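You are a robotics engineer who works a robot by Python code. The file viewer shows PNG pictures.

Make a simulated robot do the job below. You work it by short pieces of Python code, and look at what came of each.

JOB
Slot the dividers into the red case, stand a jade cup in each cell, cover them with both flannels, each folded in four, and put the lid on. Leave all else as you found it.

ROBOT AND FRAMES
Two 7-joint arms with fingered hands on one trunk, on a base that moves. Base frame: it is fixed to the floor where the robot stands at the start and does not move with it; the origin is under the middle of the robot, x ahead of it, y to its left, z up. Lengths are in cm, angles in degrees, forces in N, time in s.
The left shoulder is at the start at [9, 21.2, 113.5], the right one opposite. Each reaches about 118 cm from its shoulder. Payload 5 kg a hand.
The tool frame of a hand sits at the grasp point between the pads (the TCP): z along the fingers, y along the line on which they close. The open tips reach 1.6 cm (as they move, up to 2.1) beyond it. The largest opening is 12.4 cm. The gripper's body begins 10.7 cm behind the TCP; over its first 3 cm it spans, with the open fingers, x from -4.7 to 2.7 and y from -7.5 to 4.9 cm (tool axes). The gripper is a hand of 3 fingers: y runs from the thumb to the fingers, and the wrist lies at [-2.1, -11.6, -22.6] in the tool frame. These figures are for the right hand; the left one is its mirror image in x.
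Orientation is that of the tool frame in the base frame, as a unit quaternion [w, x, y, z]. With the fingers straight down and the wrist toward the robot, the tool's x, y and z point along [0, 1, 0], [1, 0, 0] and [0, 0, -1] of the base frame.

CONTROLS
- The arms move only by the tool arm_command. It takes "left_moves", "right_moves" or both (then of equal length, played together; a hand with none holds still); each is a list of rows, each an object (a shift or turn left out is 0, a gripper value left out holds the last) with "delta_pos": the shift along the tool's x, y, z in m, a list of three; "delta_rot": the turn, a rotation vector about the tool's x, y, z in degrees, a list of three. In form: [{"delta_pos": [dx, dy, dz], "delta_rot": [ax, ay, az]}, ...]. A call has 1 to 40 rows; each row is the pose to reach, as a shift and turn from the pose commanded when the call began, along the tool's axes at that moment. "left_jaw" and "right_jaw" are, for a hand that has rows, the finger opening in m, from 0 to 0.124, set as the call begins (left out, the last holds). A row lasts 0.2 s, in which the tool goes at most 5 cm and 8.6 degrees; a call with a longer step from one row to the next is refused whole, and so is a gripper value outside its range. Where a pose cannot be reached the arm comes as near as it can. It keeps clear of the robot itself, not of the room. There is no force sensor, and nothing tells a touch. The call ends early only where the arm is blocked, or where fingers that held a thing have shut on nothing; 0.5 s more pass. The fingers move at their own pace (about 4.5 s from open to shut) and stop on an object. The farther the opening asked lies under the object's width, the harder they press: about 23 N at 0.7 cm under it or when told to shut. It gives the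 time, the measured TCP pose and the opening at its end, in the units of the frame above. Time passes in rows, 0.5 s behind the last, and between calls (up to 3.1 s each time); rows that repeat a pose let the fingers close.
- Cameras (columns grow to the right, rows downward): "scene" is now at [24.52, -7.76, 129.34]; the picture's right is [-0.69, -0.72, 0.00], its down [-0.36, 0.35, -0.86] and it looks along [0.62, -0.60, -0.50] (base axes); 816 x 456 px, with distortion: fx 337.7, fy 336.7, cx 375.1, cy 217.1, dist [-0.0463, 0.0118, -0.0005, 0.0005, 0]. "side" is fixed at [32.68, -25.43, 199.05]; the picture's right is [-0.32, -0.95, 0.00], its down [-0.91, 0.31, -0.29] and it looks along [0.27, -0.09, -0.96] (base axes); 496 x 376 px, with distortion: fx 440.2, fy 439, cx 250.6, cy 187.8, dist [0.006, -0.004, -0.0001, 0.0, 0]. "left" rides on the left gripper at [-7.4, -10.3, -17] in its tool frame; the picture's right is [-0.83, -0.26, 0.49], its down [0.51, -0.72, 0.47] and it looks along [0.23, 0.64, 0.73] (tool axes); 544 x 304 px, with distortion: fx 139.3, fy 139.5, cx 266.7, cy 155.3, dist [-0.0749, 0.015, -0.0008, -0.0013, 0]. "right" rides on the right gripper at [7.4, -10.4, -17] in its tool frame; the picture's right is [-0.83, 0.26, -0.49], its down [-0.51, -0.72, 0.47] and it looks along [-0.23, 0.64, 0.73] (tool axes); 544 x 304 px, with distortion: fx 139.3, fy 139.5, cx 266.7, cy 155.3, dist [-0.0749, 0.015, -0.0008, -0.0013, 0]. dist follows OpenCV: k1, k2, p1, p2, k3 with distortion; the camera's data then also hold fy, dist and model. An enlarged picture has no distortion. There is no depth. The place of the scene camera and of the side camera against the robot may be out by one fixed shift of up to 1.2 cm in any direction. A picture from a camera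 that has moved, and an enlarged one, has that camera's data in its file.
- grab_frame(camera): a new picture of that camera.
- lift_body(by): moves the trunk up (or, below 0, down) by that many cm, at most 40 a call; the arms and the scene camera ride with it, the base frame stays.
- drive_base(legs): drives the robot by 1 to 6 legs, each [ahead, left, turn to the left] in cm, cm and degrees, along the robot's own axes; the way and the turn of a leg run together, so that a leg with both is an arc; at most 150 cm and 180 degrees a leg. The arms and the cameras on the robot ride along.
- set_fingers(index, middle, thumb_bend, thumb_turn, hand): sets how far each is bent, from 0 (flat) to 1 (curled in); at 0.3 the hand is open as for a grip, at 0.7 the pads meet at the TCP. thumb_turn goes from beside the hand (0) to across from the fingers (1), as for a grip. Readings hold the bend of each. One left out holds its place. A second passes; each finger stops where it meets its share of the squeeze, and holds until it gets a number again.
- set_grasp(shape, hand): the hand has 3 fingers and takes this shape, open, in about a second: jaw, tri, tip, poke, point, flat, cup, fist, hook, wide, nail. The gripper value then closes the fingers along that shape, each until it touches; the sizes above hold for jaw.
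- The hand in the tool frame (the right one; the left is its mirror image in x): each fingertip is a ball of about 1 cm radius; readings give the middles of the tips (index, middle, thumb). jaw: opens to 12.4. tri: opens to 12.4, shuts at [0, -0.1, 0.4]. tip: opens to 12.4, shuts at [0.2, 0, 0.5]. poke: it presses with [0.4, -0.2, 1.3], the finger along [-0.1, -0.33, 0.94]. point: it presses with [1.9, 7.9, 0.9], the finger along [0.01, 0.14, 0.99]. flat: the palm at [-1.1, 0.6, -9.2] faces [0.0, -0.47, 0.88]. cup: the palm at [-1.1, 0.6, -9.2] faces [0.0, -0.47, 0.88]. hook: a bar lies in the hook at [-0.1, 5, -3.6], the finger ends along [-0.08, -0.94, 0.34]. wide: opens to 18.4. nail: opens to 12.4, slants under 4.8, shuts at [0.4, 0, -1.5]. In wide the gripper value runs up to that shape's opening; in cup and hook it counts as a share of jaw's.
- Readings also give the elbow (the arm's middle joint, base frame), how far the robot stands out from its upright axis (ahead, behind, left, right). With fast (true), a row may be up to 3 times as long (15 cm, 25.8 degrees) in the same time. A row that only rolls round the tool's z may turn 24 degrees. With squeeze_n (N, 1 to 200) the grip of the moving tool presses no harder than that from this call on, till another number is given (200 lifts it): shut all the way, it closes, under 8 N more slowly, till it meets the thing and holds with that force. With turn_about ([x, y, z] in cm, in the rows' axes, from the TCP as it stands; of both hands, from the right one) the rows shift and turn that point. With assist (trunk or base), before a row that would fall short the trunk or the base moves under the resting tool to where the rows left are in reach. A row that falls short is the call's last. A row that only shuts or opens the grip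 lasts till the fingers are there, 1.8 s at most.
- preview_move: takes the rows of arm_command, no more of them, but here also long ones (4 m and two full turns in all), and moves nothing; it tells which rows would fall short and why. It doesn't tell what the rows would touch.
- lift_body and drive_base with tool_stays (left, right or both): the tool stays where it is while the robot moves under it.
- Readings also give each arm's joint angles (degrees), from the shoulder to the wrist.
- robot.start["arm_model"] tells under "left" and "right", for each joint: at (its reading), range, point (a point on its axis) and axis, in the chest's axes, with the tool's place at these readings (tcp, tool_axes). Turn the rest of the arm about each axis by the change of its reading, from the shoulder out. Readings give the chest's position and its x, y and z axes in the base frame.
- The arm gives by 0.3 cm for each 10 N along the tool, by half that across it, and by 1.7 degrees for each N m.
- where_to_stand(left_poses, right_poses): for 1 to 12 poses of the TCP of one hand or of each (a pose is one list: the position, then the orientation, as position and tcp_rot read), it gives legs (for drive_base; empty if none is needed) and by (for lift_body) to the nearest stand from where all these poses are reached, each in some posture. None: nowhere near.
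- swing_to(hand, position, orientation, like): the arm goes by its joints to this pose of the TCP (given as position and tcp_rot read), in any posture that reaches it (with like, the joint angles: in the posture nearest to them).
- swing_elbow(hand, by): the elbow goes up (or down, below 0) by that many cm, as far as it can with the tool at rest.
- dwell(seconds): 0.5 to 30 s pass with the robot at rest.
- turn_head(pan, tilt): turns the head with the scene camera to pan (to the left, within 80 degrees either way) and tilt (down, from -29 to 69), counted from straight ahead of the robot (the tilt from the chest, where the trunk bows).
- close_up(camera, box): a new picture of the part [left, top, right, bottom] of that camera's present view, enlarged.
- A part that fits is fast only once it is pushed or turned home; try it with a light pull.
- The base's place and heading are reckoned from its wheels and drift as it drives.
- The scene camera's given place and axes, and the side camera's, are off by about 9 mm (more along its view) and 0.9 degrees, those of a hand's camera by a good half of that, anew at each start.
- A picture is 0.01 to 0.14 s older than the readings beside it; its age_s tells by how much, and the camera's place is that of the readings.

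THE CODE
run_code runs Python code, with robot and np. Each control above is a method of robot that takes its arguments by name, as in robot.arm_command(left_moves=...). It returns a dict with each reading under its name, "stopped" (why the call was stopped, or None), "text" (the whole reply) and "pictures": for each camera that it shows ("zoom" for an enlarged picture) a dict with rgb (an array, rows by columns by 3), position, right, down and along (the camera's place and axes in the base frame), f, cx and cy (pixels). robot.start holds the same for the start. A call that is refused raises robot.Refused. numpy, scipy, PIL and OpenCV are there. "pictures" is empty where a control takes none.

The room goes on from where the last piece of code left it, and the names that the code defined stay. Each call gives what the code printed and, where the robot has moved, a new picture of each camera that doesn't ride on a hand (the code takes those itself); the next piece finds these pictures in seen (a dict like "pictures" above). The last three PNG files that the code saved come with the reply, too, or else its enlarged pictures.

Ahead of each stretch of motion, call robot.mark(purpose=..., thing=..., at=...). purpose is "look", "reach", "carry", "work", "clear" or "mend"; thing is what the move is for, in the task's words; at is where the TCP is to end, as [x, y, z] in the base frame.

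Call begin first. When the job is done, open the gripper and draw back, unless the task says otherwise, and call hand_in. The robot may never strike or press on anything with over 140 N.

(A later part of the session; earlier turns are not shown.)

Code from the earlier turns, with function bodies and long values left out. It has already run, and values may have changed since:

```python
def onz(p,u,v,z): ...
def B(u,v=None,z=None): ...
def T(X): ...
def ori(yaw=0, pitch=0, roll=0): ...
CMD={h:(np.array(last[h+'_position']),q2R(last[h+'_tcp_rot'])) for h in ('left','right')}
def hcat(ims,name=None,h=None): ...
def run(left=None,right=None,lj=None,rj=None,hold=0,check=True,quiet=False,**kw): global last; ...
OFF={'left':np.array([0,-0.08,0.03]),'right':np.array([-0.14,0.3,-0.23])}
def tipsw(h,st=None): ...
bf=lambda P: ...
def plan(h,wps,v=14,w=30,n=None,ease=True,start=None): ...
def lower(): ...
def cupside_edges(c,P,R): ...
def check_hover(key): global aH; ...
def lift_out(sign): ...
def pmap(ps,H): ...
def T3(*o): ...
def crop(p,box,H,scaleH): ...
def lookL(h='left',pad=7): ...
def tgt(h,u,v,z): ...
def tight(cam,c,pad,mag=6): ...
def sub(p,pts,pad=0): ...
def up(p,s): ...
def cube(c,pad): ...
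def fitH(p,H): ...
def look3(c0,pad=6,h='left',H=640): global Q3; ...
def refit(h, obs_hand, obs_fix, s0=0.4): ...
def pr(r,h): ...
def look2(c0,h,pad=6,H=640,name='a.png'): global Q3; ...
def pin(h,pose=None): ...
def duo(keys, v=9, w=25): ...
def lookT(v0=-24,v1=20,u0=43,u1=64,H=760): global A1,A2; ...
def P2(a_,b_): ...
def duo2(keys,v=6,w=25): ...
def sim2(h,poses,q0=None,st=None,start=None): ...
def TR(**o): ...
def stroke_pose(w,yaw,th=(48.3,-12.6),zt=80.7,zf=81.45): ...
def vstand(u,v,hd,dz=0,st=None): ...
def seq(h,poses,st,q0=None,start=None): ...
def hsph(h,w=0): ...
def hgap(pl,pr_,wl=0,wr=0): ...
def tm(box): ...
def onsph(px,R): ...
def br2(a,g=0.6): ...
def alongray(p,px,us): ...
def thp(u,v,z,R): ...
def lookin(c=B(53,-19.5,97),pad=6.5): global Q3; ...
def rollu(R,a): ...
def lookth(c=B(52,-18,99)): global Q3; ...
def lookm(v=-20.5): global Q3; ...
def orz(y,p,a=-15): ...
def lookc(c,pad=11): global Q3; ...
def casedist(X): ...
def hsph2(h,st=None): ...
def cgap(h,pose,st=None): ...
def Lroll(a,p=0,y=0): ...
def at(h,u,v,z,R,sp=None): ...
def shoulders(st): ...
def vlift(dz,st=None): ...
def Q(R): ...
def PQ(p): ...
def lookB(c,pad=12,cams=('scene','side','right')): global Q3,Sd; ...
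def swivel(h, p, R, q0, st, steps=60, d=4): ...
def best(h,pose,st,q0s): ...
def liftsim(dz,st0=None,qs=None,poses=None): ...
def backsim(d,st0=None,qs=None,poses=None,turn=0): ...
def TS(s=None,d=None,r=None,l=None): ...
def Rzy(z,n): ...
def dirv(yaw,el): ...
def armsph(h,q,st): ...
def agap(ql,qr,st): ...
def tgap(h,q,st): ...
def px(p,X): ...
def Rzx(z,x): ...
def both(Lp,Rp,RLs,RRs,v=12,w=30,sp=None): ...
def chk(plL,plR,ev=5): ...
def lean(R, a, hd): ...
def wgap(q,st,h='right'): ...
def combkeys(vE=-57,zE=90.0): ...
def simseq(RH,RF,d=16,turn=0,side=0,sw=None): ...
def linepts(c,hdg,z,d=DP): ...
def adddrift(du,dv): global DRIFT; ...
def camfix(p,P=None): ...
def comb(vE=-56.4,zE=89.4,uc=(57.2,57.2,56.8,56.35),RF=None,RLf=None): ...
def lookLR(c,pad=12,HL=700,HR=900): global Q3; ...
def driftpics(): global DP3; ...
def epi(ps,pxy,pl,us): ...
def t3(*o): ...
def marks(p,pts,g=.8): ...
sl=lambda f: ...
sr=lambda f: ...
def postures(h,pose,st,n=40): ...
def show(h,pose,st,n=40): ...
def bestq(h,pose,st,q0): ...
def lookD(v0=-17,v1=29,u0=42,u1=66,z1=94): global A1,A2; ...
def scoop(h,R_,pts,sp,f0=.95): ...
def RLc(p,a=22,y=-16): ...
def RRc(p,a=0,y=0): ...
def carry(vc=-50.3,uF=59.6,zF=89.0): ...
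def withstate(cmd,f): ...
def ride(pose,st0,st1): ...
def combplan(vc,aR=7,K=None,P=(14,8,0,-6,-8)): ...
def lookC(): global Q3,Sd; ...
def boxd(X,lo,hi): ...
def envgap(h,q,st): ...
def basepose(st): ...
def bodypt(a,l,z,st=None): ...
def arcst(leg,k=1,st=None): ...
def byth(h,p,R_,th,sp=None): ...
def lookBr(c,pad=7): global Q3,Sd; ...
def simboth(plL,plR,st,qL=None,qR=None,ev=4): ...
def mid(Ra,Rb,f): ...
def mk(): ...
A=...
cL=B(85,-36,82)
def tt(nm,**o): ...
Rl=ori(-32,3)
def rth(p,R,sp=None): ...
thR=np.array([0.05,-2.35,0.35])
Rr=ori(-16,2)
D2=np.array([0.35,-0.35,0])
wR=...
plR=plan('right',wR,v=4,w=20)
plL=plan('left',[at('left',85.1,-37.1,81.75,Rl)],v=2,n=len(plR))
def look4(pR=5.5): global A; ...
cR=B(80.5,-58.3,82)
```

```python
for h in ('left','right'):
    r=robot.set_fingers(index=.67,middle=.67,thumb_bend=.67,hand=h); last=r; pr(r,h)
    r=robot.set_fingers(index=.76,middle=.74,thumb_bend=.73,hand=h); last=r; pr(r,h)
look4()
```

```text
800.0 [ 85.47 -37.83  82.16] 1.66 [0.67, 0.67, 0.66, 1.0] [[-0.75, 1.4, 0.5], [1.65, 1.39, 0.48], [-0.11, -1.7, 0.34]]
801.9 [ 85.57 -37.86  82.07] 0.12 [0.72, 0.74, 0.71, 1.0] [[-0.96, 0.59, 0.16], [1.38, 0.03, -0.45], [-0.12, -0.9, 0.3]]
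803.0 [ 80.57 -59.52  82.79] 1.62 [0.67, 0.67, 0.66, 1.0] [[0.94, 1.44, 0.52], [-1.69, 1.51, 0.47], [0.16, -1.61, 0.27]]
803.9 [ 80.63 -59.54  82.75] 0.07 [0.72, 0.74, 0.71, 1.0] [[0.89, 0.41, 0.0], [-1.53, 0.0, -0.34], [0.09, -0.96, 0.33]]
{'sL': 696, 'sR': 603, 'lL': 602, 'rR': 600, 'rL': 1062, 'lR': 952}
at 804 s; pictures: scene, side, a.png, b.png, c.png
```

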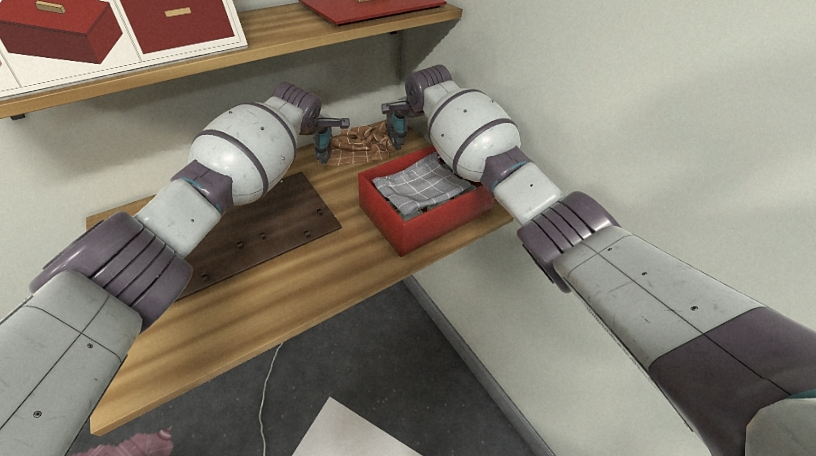

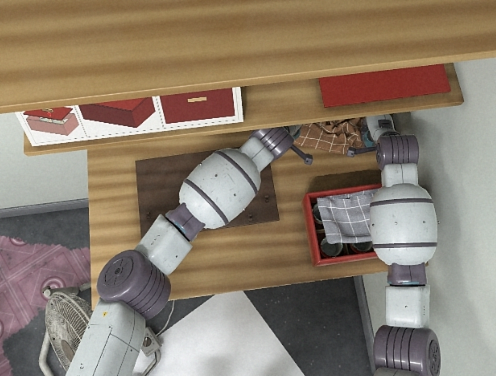

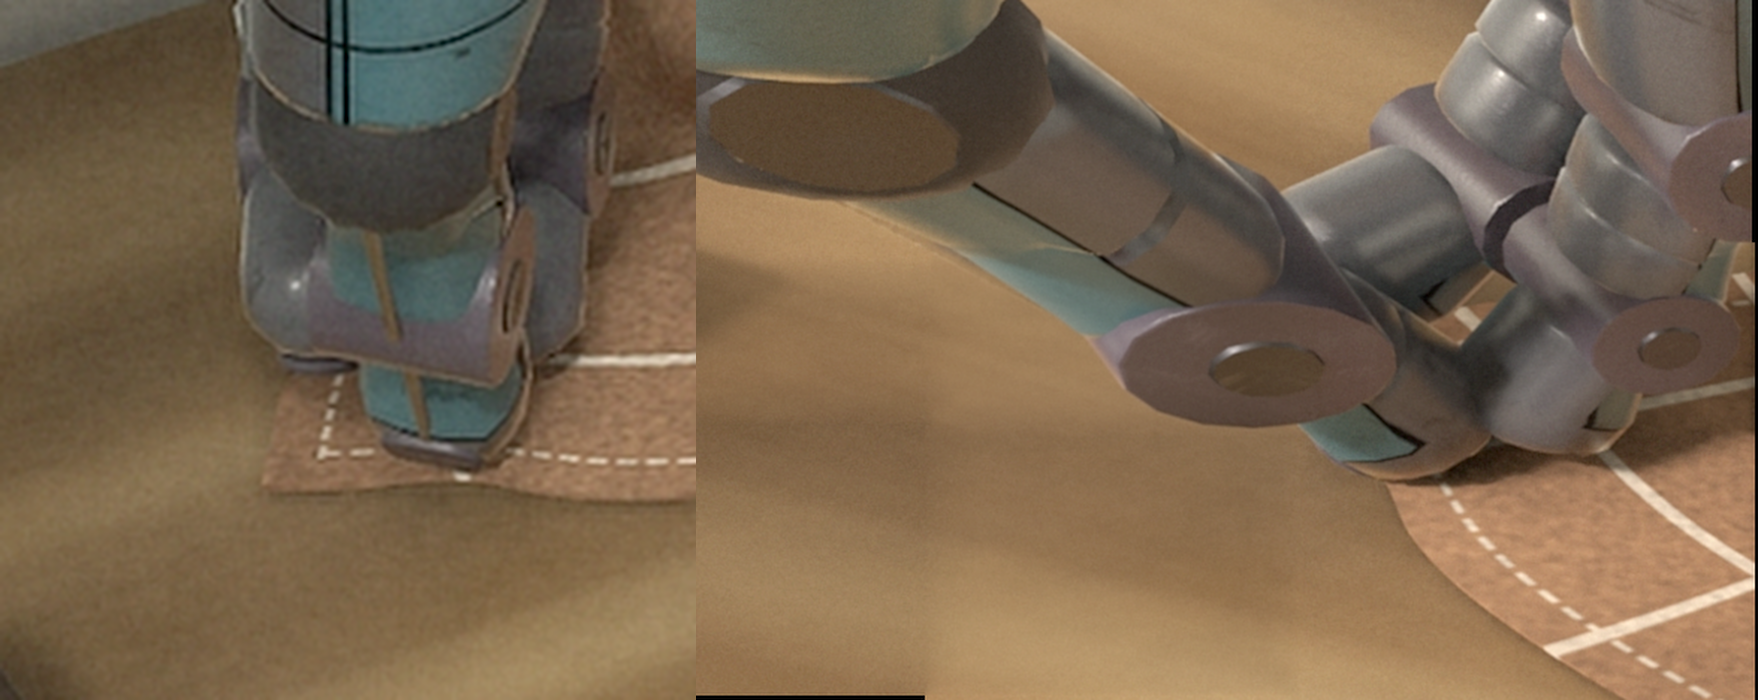

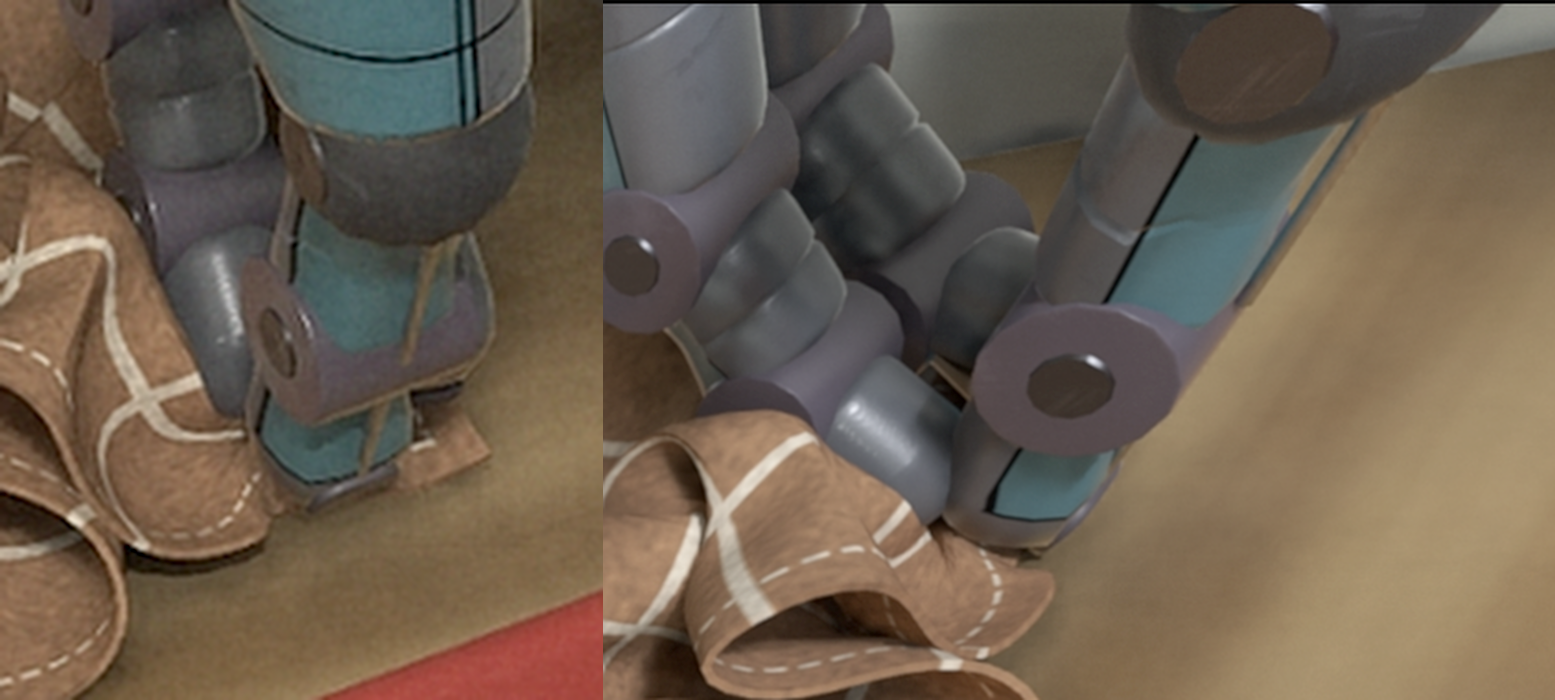

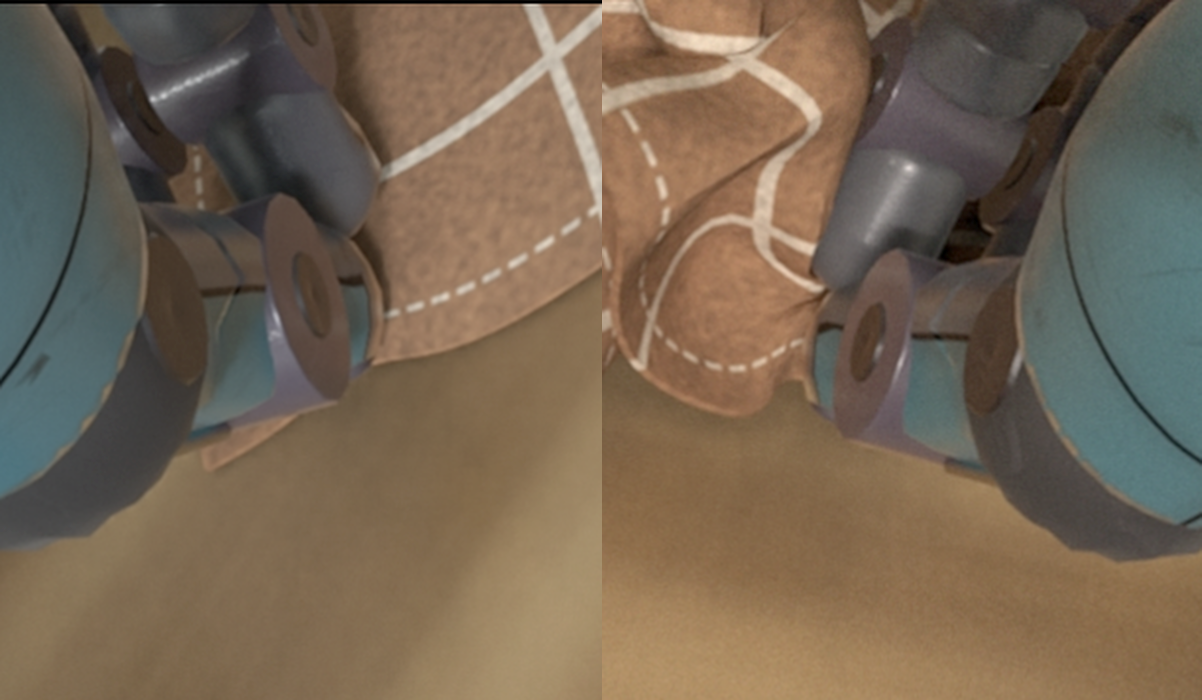

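```python
c=CMD['right'][0]+OFF['right']+B(0.3,-0.3,-0.5)
Z=[fitH(tight(k,c,2.6),800) for k in ('left','right','scene')]
hcat([br2(Z[0]['rgb'],.7)],'a.png'); hcat([br2(Z[1]['rgb'],.7),br2(Z[2]['rgb'],.7)],'b.png')
```

```text
at 804 s; pictures: a.png, b.png
```

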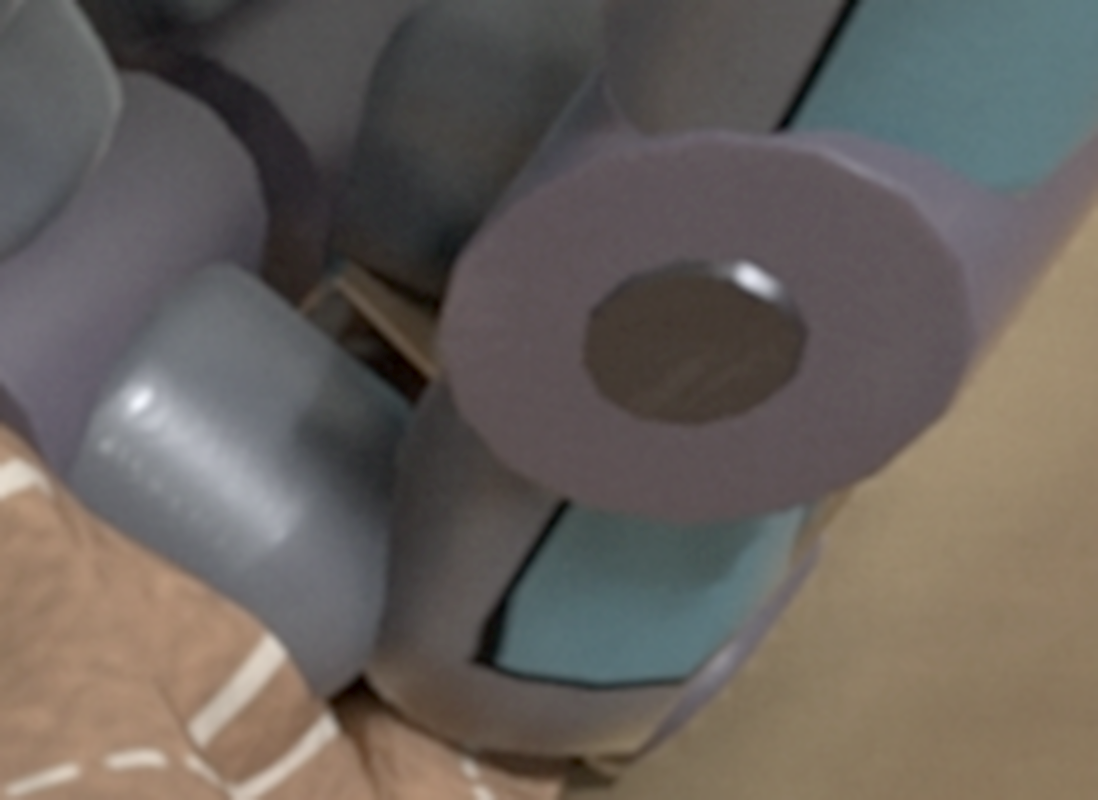

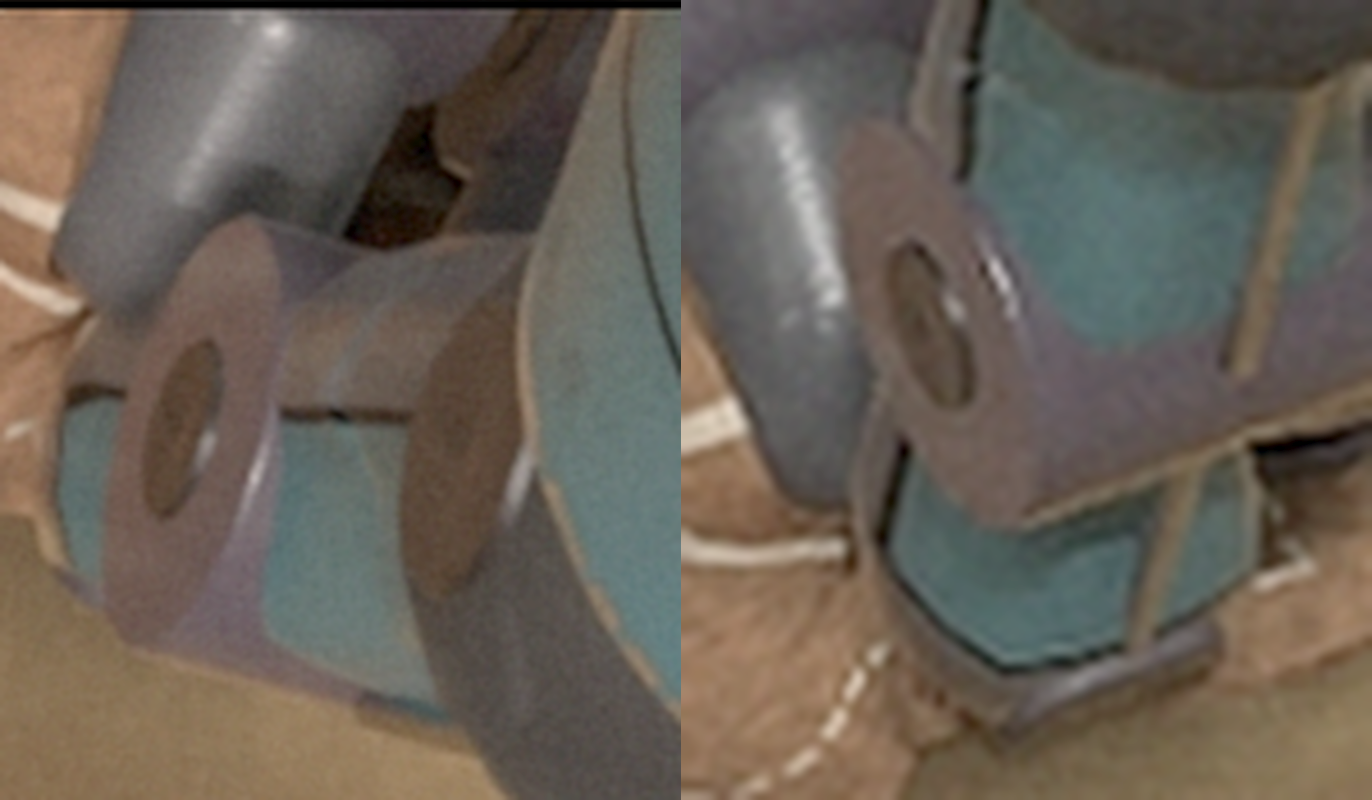

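```python
import linecache,re
ks=[k for k in linecache.cache if not k.endswith('.py')]
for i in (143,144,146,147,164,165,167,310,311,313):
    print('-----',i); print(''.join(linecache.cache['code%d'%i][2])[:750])
print(last['t'],T(last['left_position']),T(last['right_position']),last['left_bend'],last['right_bend'])
```

```text
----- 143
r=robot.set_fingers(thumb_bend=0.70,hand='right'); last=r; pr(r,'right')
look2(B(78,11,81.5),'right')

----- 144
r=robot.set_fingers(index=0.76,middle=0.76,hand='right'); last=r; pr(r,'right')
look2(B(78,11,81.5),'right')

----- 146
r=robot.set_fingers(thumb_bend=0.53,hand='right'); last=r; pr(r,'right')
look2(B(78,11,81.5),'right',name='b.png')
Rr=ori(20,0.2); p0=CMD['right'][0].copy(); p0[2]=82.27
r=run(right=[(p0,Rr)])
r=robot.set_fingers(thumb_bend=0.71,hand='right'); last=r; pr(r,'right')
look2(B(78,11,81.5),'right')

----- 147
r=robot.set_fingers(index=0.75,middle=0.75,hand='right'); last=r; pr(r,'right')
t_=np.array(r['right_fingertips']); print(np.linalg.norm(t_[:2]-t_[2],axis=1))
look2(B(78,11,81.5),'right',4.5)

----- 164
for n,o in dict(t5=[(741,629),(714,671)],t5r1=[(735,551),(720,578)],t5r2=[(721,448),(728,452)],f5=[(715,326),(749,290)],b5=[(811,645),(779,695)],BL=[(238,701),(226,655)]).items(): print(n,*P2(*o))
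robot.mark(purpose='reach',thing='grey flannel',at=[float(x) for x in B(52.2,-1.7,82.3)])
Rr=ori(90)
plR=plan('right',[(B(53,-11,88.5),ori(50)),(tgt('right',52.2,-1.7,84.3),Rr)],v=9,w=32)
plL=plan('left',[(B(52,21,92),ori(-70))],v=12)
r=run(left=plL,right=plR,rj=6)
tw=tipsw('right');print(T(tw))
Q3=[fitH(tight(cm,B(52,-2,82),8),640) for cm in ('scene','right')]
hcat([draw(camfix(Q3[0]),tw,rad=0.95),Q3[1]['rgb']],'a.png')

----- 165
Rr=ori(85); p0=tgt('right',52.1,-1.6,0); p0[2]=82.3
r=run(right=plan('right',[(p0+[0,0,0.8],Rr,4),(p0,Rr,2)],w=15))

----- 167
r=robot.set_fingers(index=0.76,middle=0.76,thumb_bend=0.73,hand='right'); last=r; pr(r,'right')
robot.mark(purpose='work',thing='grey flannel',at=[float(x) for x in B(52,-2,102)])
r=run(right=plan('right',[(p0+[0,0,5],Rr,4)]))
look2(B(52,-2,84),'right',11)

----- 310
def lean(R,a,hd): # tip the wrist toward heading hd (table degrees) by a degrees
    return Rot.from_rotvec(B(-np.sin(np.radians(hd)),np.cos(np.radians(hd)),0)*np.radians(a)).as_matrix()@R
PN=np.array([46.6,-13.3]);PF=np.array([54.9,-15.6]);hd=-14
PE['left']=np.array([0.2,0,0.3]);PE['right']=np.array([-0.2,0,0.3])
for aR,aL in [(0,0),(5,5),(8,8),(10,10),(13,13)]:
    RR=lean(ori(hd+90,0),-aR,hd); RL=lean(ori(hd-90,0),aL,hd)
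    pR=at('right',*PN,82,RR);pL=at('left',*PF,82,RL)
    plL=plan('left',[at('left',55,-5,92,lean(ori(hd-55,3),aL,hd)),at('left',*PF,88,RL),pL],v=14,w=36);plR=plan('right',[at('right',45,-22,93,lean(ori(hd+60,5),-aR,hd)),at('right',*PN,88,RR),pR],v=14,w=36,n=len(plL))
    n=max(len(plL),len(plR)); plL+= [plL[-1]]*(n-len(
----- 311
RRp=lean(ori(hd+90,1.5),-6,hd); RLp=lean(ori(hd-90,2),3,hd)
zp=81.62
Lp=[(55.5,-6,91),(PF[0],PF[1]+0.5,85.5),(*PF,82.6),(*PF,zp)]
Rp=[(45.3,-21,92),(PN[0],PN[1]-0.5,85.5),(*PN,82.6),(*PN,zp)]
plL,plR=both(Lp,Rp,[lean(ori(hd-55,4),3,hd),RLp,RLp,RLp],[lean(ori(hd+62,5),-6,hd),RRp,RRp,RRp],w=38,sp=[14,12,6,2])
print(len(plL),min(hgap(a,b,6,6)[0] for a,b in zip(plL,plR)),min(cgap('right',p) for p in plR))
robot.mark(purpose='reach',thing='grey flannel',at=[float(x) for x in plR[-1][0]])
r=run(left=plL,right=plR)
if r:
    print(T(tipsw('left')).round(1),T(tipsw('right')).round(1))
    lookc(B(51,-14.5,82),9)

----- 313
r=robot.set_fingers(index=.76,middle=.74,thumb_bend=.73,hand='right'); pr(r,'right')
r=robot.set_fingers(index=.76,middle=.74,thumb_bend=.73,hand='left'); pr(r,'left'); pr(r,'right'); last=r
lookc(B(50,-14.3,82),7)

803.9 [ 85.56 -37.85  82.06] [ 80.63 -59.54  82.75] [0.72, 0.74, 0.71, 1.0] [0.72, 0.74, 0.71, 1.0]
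at 804 s; pictures: none, as the robot has not moved
```

```python
robot.mark(purpose='mend',thing='brown flannel: pinch both corners again',at=[float(x) for x in CMD['left'][0].round(1)])
for h in ('left','right'):
    r=robot.set_fingers(index=.5,middle=.5,hand=h); last=r; pr(r,h)
def tilt(h,R1,dz):
    p,R=CMD[h]; th=np.array(last[h+'_fingertips'][2]); return (p+R@th-R1@th+[0,0,dz],R1)
run(left=[tilt('left',ori(-32,-0.7),-0.17)],right=[tilt('right',ori(-16,-1.0),0.08)])
print(T(tipsw('left')).round(2),T(tipsw('right')).round(2))
for h in ('left','right'):
    r=robot.set_fingers(index=.61,middle=.61,hand=h); last=r; pr(r,h)
look4()
```

```text
805.4 [ 85.54 -37.86  81.97] 2.85 [0.51, 0.53, 0.74, 1.0] [[-0.84, 3.94, 0.41], [1.52, 3.57, 0.52], [-0.35, -0.45, 0.17]]
806.8 [ 80.6  -59.67  82.73] 2.2 [0.55, 0.55, 0.73, 1.0] [[0.84, 3.16, 0.48], [-1.5, 3.28, 0.5], [0.28, -0.4, 0.06]]
t 807.7 None
left T [ 85.62 -37.91  82.07] err [ 0.12 -0.05  0.24] 0.5 open 2.92 q [ 91  -1 -60  40  38 -54  23] elb [ 47.   2. 108.]
  tips [[-0.8, 3.96, 0.57], [1.56, 4.01, 0.53], [-0.35, -0.45, 0.17]] [0.5, 0.5, 0.75, 1.0]
right T [ 80.61 -59.58  82.85] err [ 0.01 -0.07  0.41] 0.7 open 2.89 q [ 79  24 -30  54  32 -62   9] elb [ 26. -50. 102.]
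  tips [[0.79, 3.85, 0.48], [-1.66, 4.03, 0.55], [0.28, -0.4, 0.06]] [0.51, 0.5, 0.74, 1.0]
[[ 88.41 -40.07  81.52]
 [ 89.7  -38.1   81.57]
 [ 84.91 -37.37  81.94]] [[ 84.26 -58.8   82.05]
 [ 83.77 -61.21  81.98]
 [ 80.04 -58.13  82.49]]
808.6 [ 85.66 -37.93  82.07] 1.42 [0.6, 0.61, 0.74, 1.0] [[-0.91, 2.45, 0.46], [1.55, 2.42, 0.43], [-0.35, -0.45, 0.17]]
809.5 [ 80.7  -59.59  82.83] 1.4 [0.6, 0.61, 0.74, 1.0] [[0.87, 2.48, 0.53], [-1.61, 2.41, 0.53], [0.28, -0.4, 0.06]]
{'sL': 696, 'sR': 603, 'lL': 600, 'rR': 599, 'rL': 1046, 'lR': 948}
at 810 s; pictures: scene, side, a.png, b.png, c.png
```

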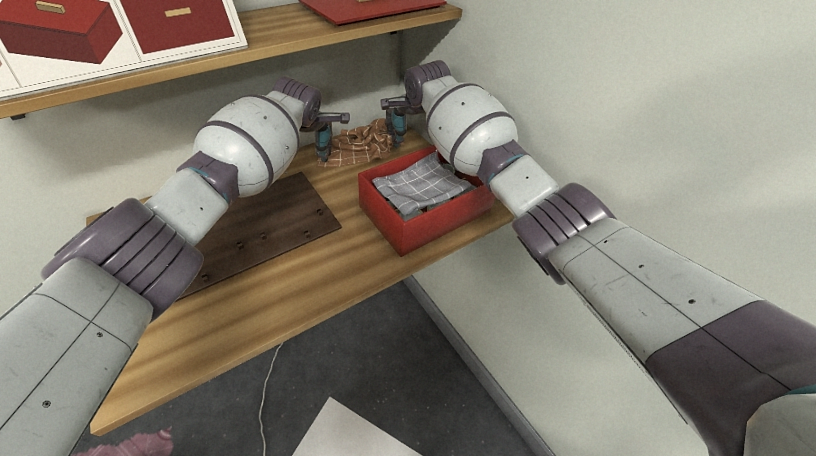

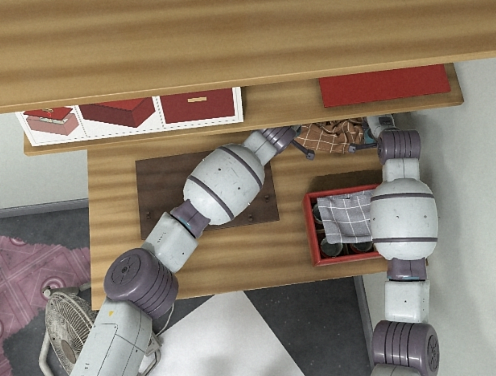

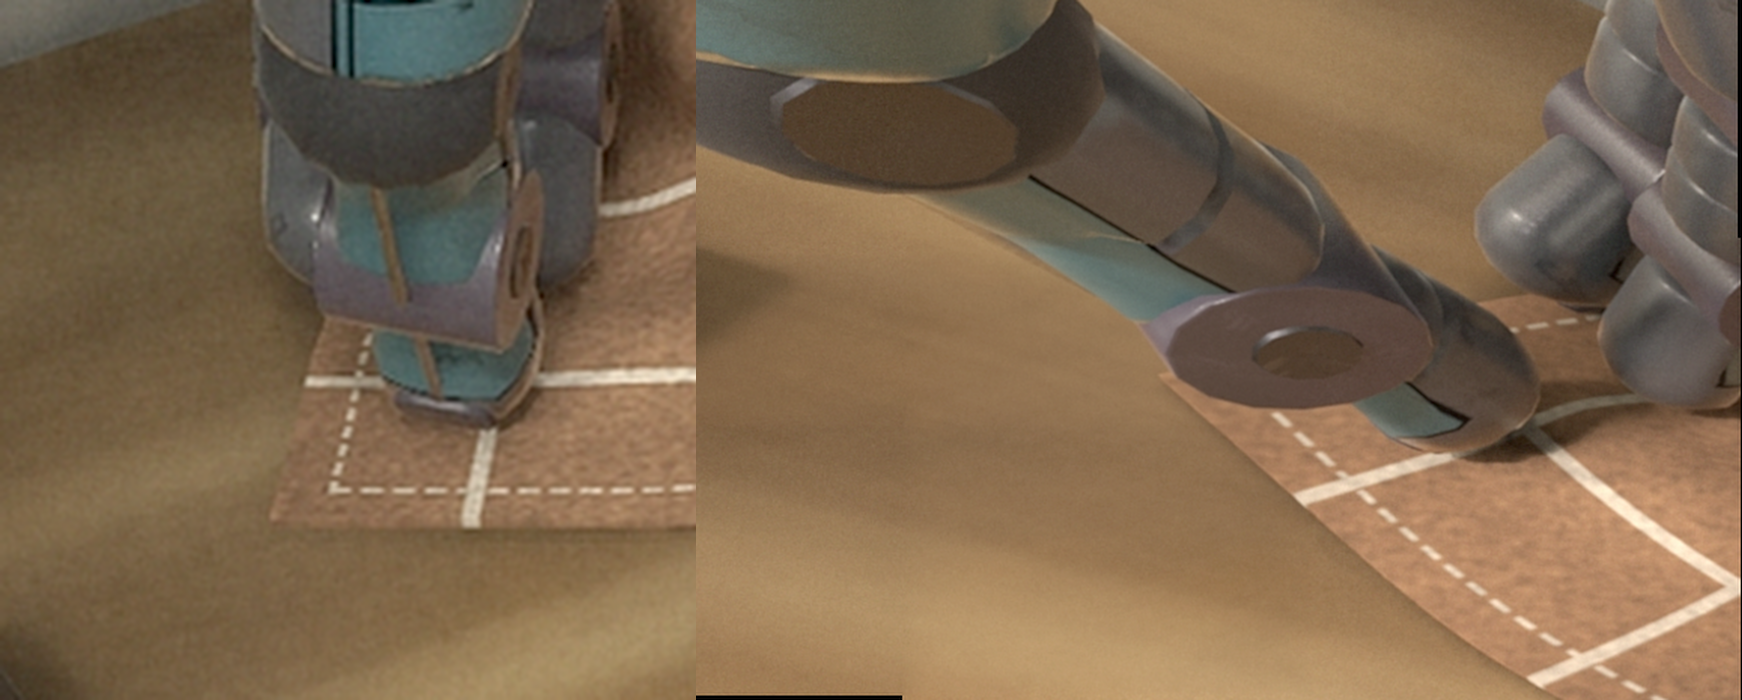

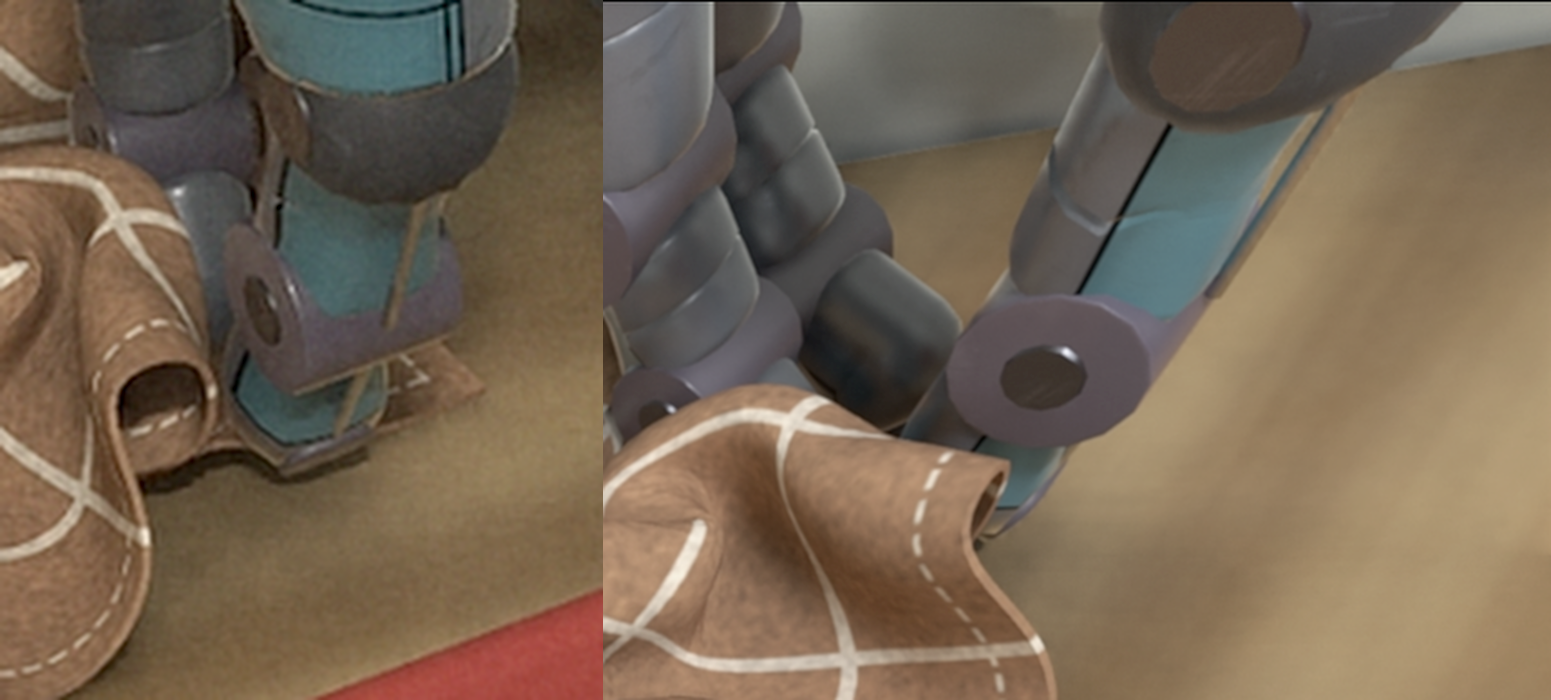

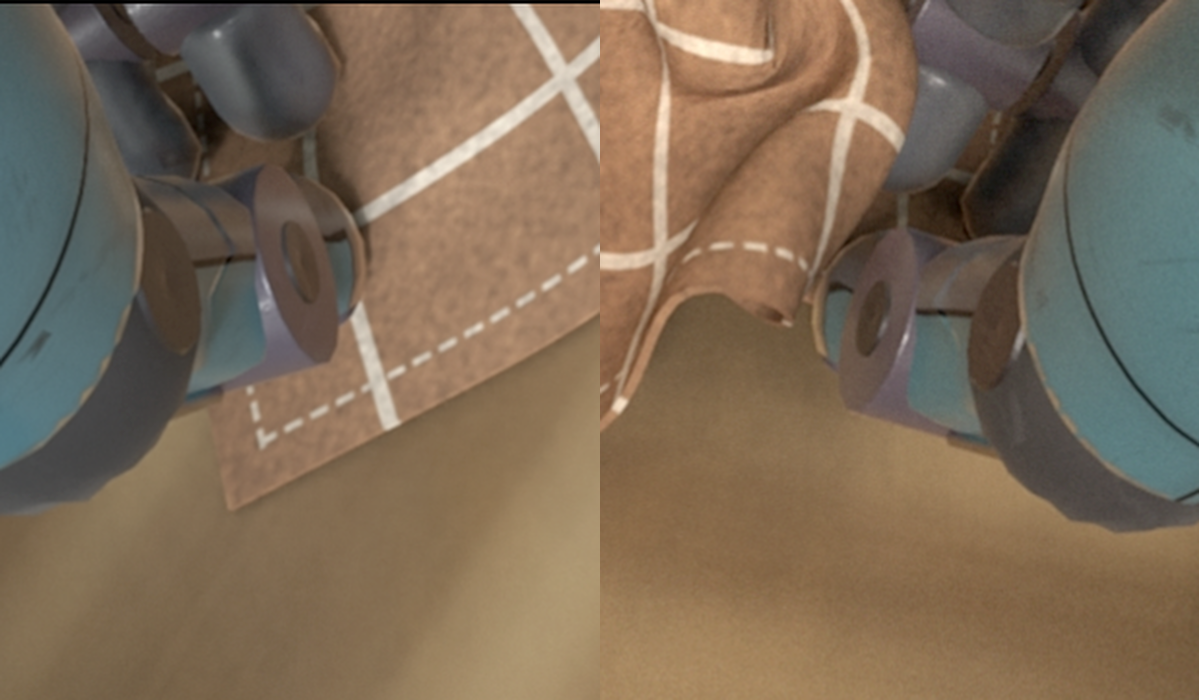

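```python
p,R=CMD['right']; y=R[:,1]; x=R[:,0]; R1=ori(-16,-0.3)
pn=p+y*2.3-x*0.3
plR=plan('right',[(p+[0,0,1.0]+y*0.2,R1,3),(pn+[0,0,1.1],R1,3),(pn+[0,0,-0.1],R1,2)],v=3)
p,R=CMD['left']
plL=plan('left',[(p+[0,0,-0.15],ori(-32,-0.3))],v=1,n=len(plR))
run(left=plL,right=plR,lj=2.7,rj=2.7,hold=1)
print(T(tipsw('left')).round(2),T(tipsw('right')).round(2))
look4()
```

```text
t 812.4 None
left T [ 85.59 -37.92  82.06] err [ 0.1  -0.07  0.38] 0.6 open 2.78 q [ 91  -1 -60  40  38 -54  23] elb [ 47.   2. 108.]
  tips [[-0.8, 2.32, 0.54], [1.58, 2.22, 0.34], [0.01, -2.46, 0.33]] [0.62, 0.62, 0.61, 1.0]
right T [ 82.69 -60.49  82.78] err [-0.03 -0.05  0.48] 0.4 open 2.67 q [ 82  22 -30  46  33 -59   6] elb [ 28. -49. 104.]
  tips [[0.77, 2.28, 0.48], [-1.59, 2.38, 0.53], [0.02, -2.49, 0.32]] [0.62, 0.61, 0.61, 1.0]
[[ 86.99 -39.23  81.57]
 [ 88.17 -37.16  81.77]
 [ 83.37 -36.01  81.76]] [[ 84.84 -59.3   82.  ]
 [ 84.29 -61.6   81.96]
 [ 80.04 -58.72  82.16]]
{'sL': 693, 'sR': 603, 'lL': 603, 'rR': 592, 'rL': 1119, 'lR': 947}
at 812 s; pictures: scene, side, a.png, b.png, c.png
```

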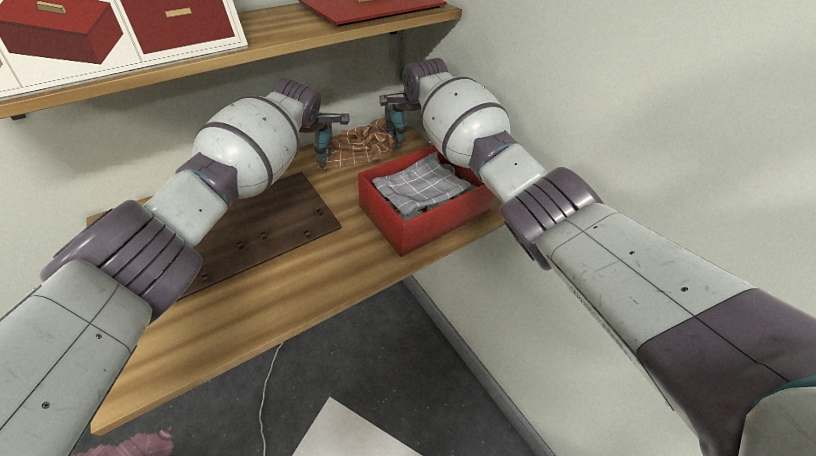

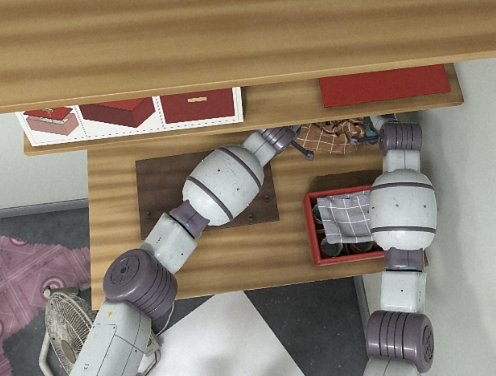

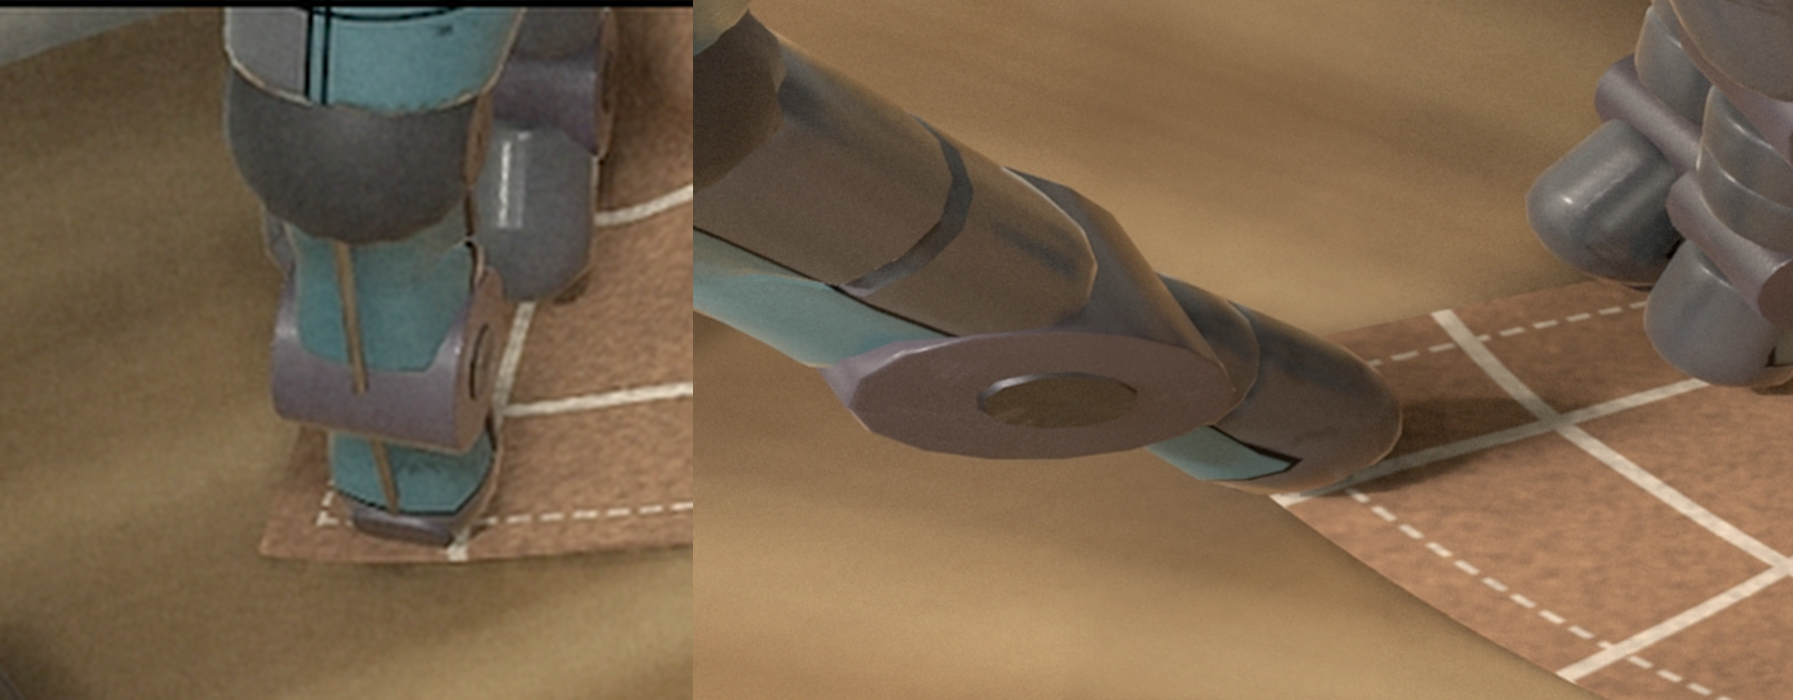

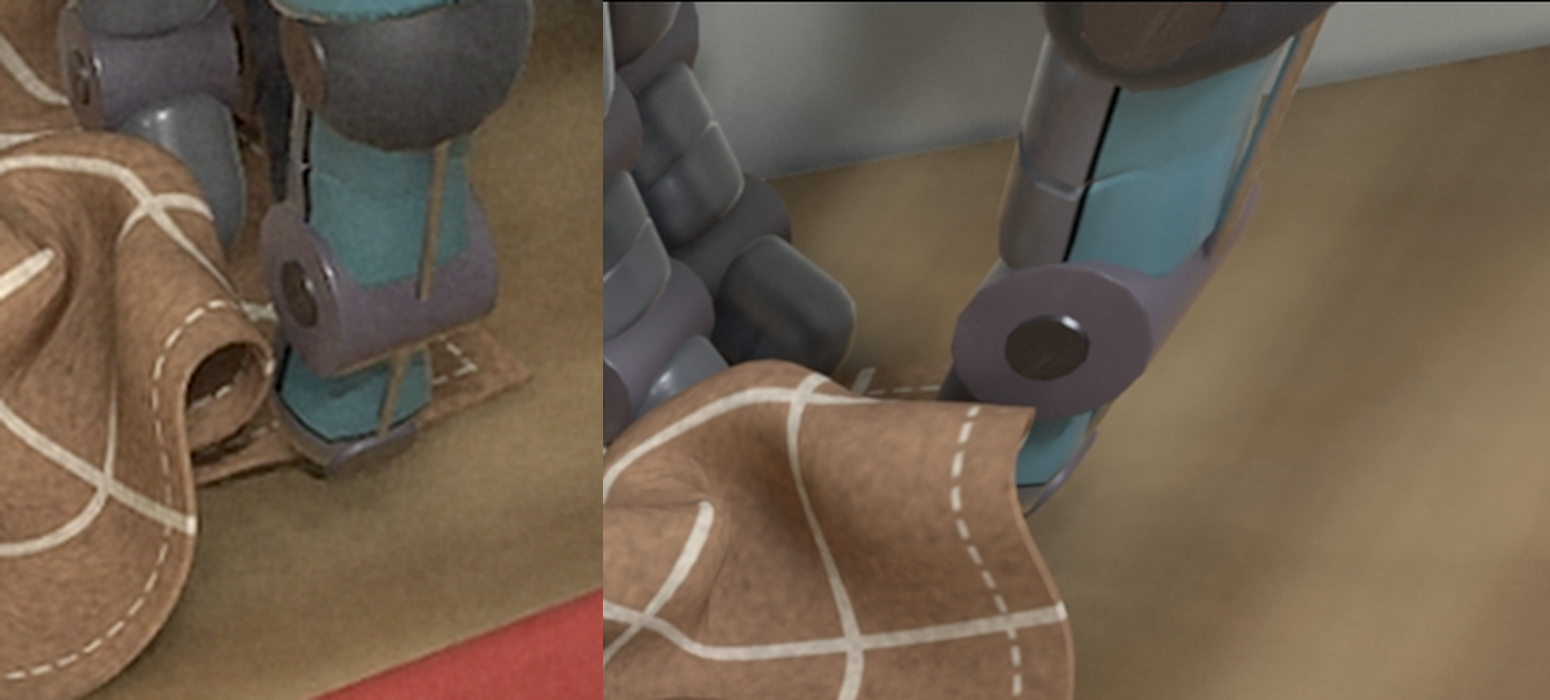

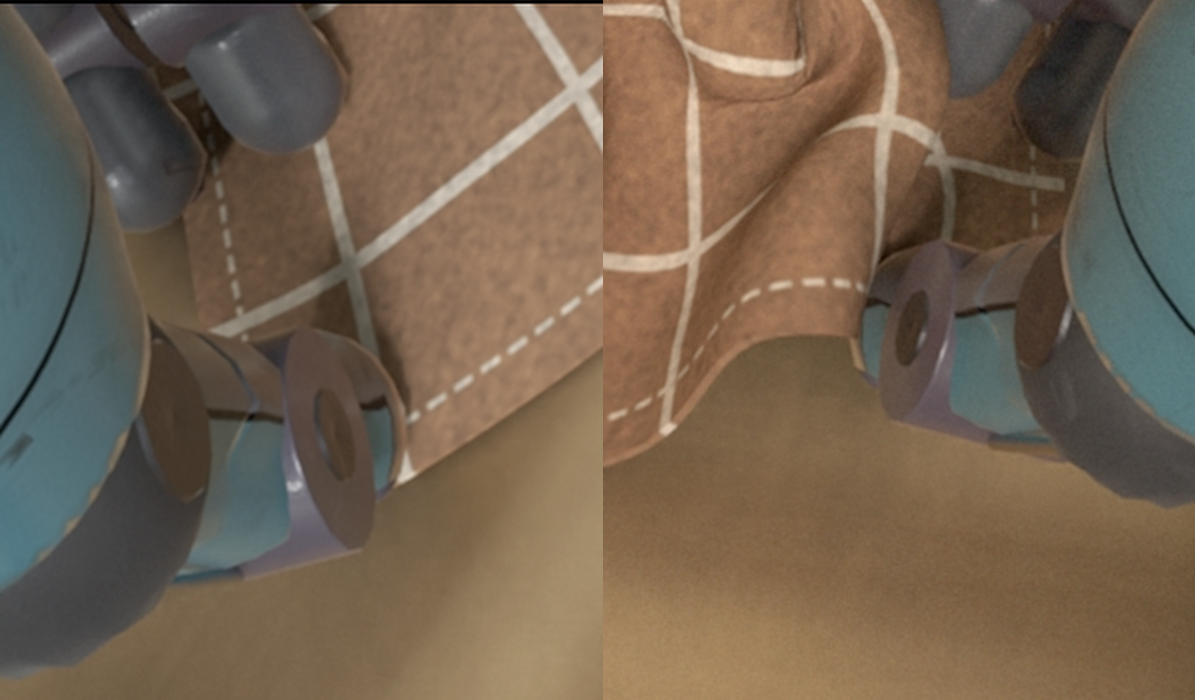

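```python
run(left=[CMD['left']],right=[CMD['right']],lj=1.3,rj=1.3,check=False)
look4()
```

```text
t 813.7 None
left T [ 85.64 -37.89  81.92] err [ 0.14 -0.04  0.24] 0.3 open 1.13 q [ 91  -1 -60  40  38 -54  23] elb [ 47.   2. 108.]
  tips [[-0.95, 1.04, 0.27], [1.52, 1.2, 0.23], [-0.12, -0.9, 0.13]] [0.71, 0.7, 0.67, 1.0]
right T [ 82.73 -60.54  82.59] err [ 0.   -0.11  0.29] 0.3 open 1.09 q [ 82  22 -30  46  33 -59   6] elb [ 28. -49. 104.]
  tips [[0.83, 0.92, 0.29], [-1.52, 0.95, 0.4], [0.17, -1.01, 0.17]] [0.71, 0.7, 0.67, 1.0]
{'sL': 700, 'sR': 603, 'lL': 606, 'rR': 595, 'rL': 1116, 'lR': 952}
at 814 s; pictures: scene, side, a.png, b.png, c.png
```

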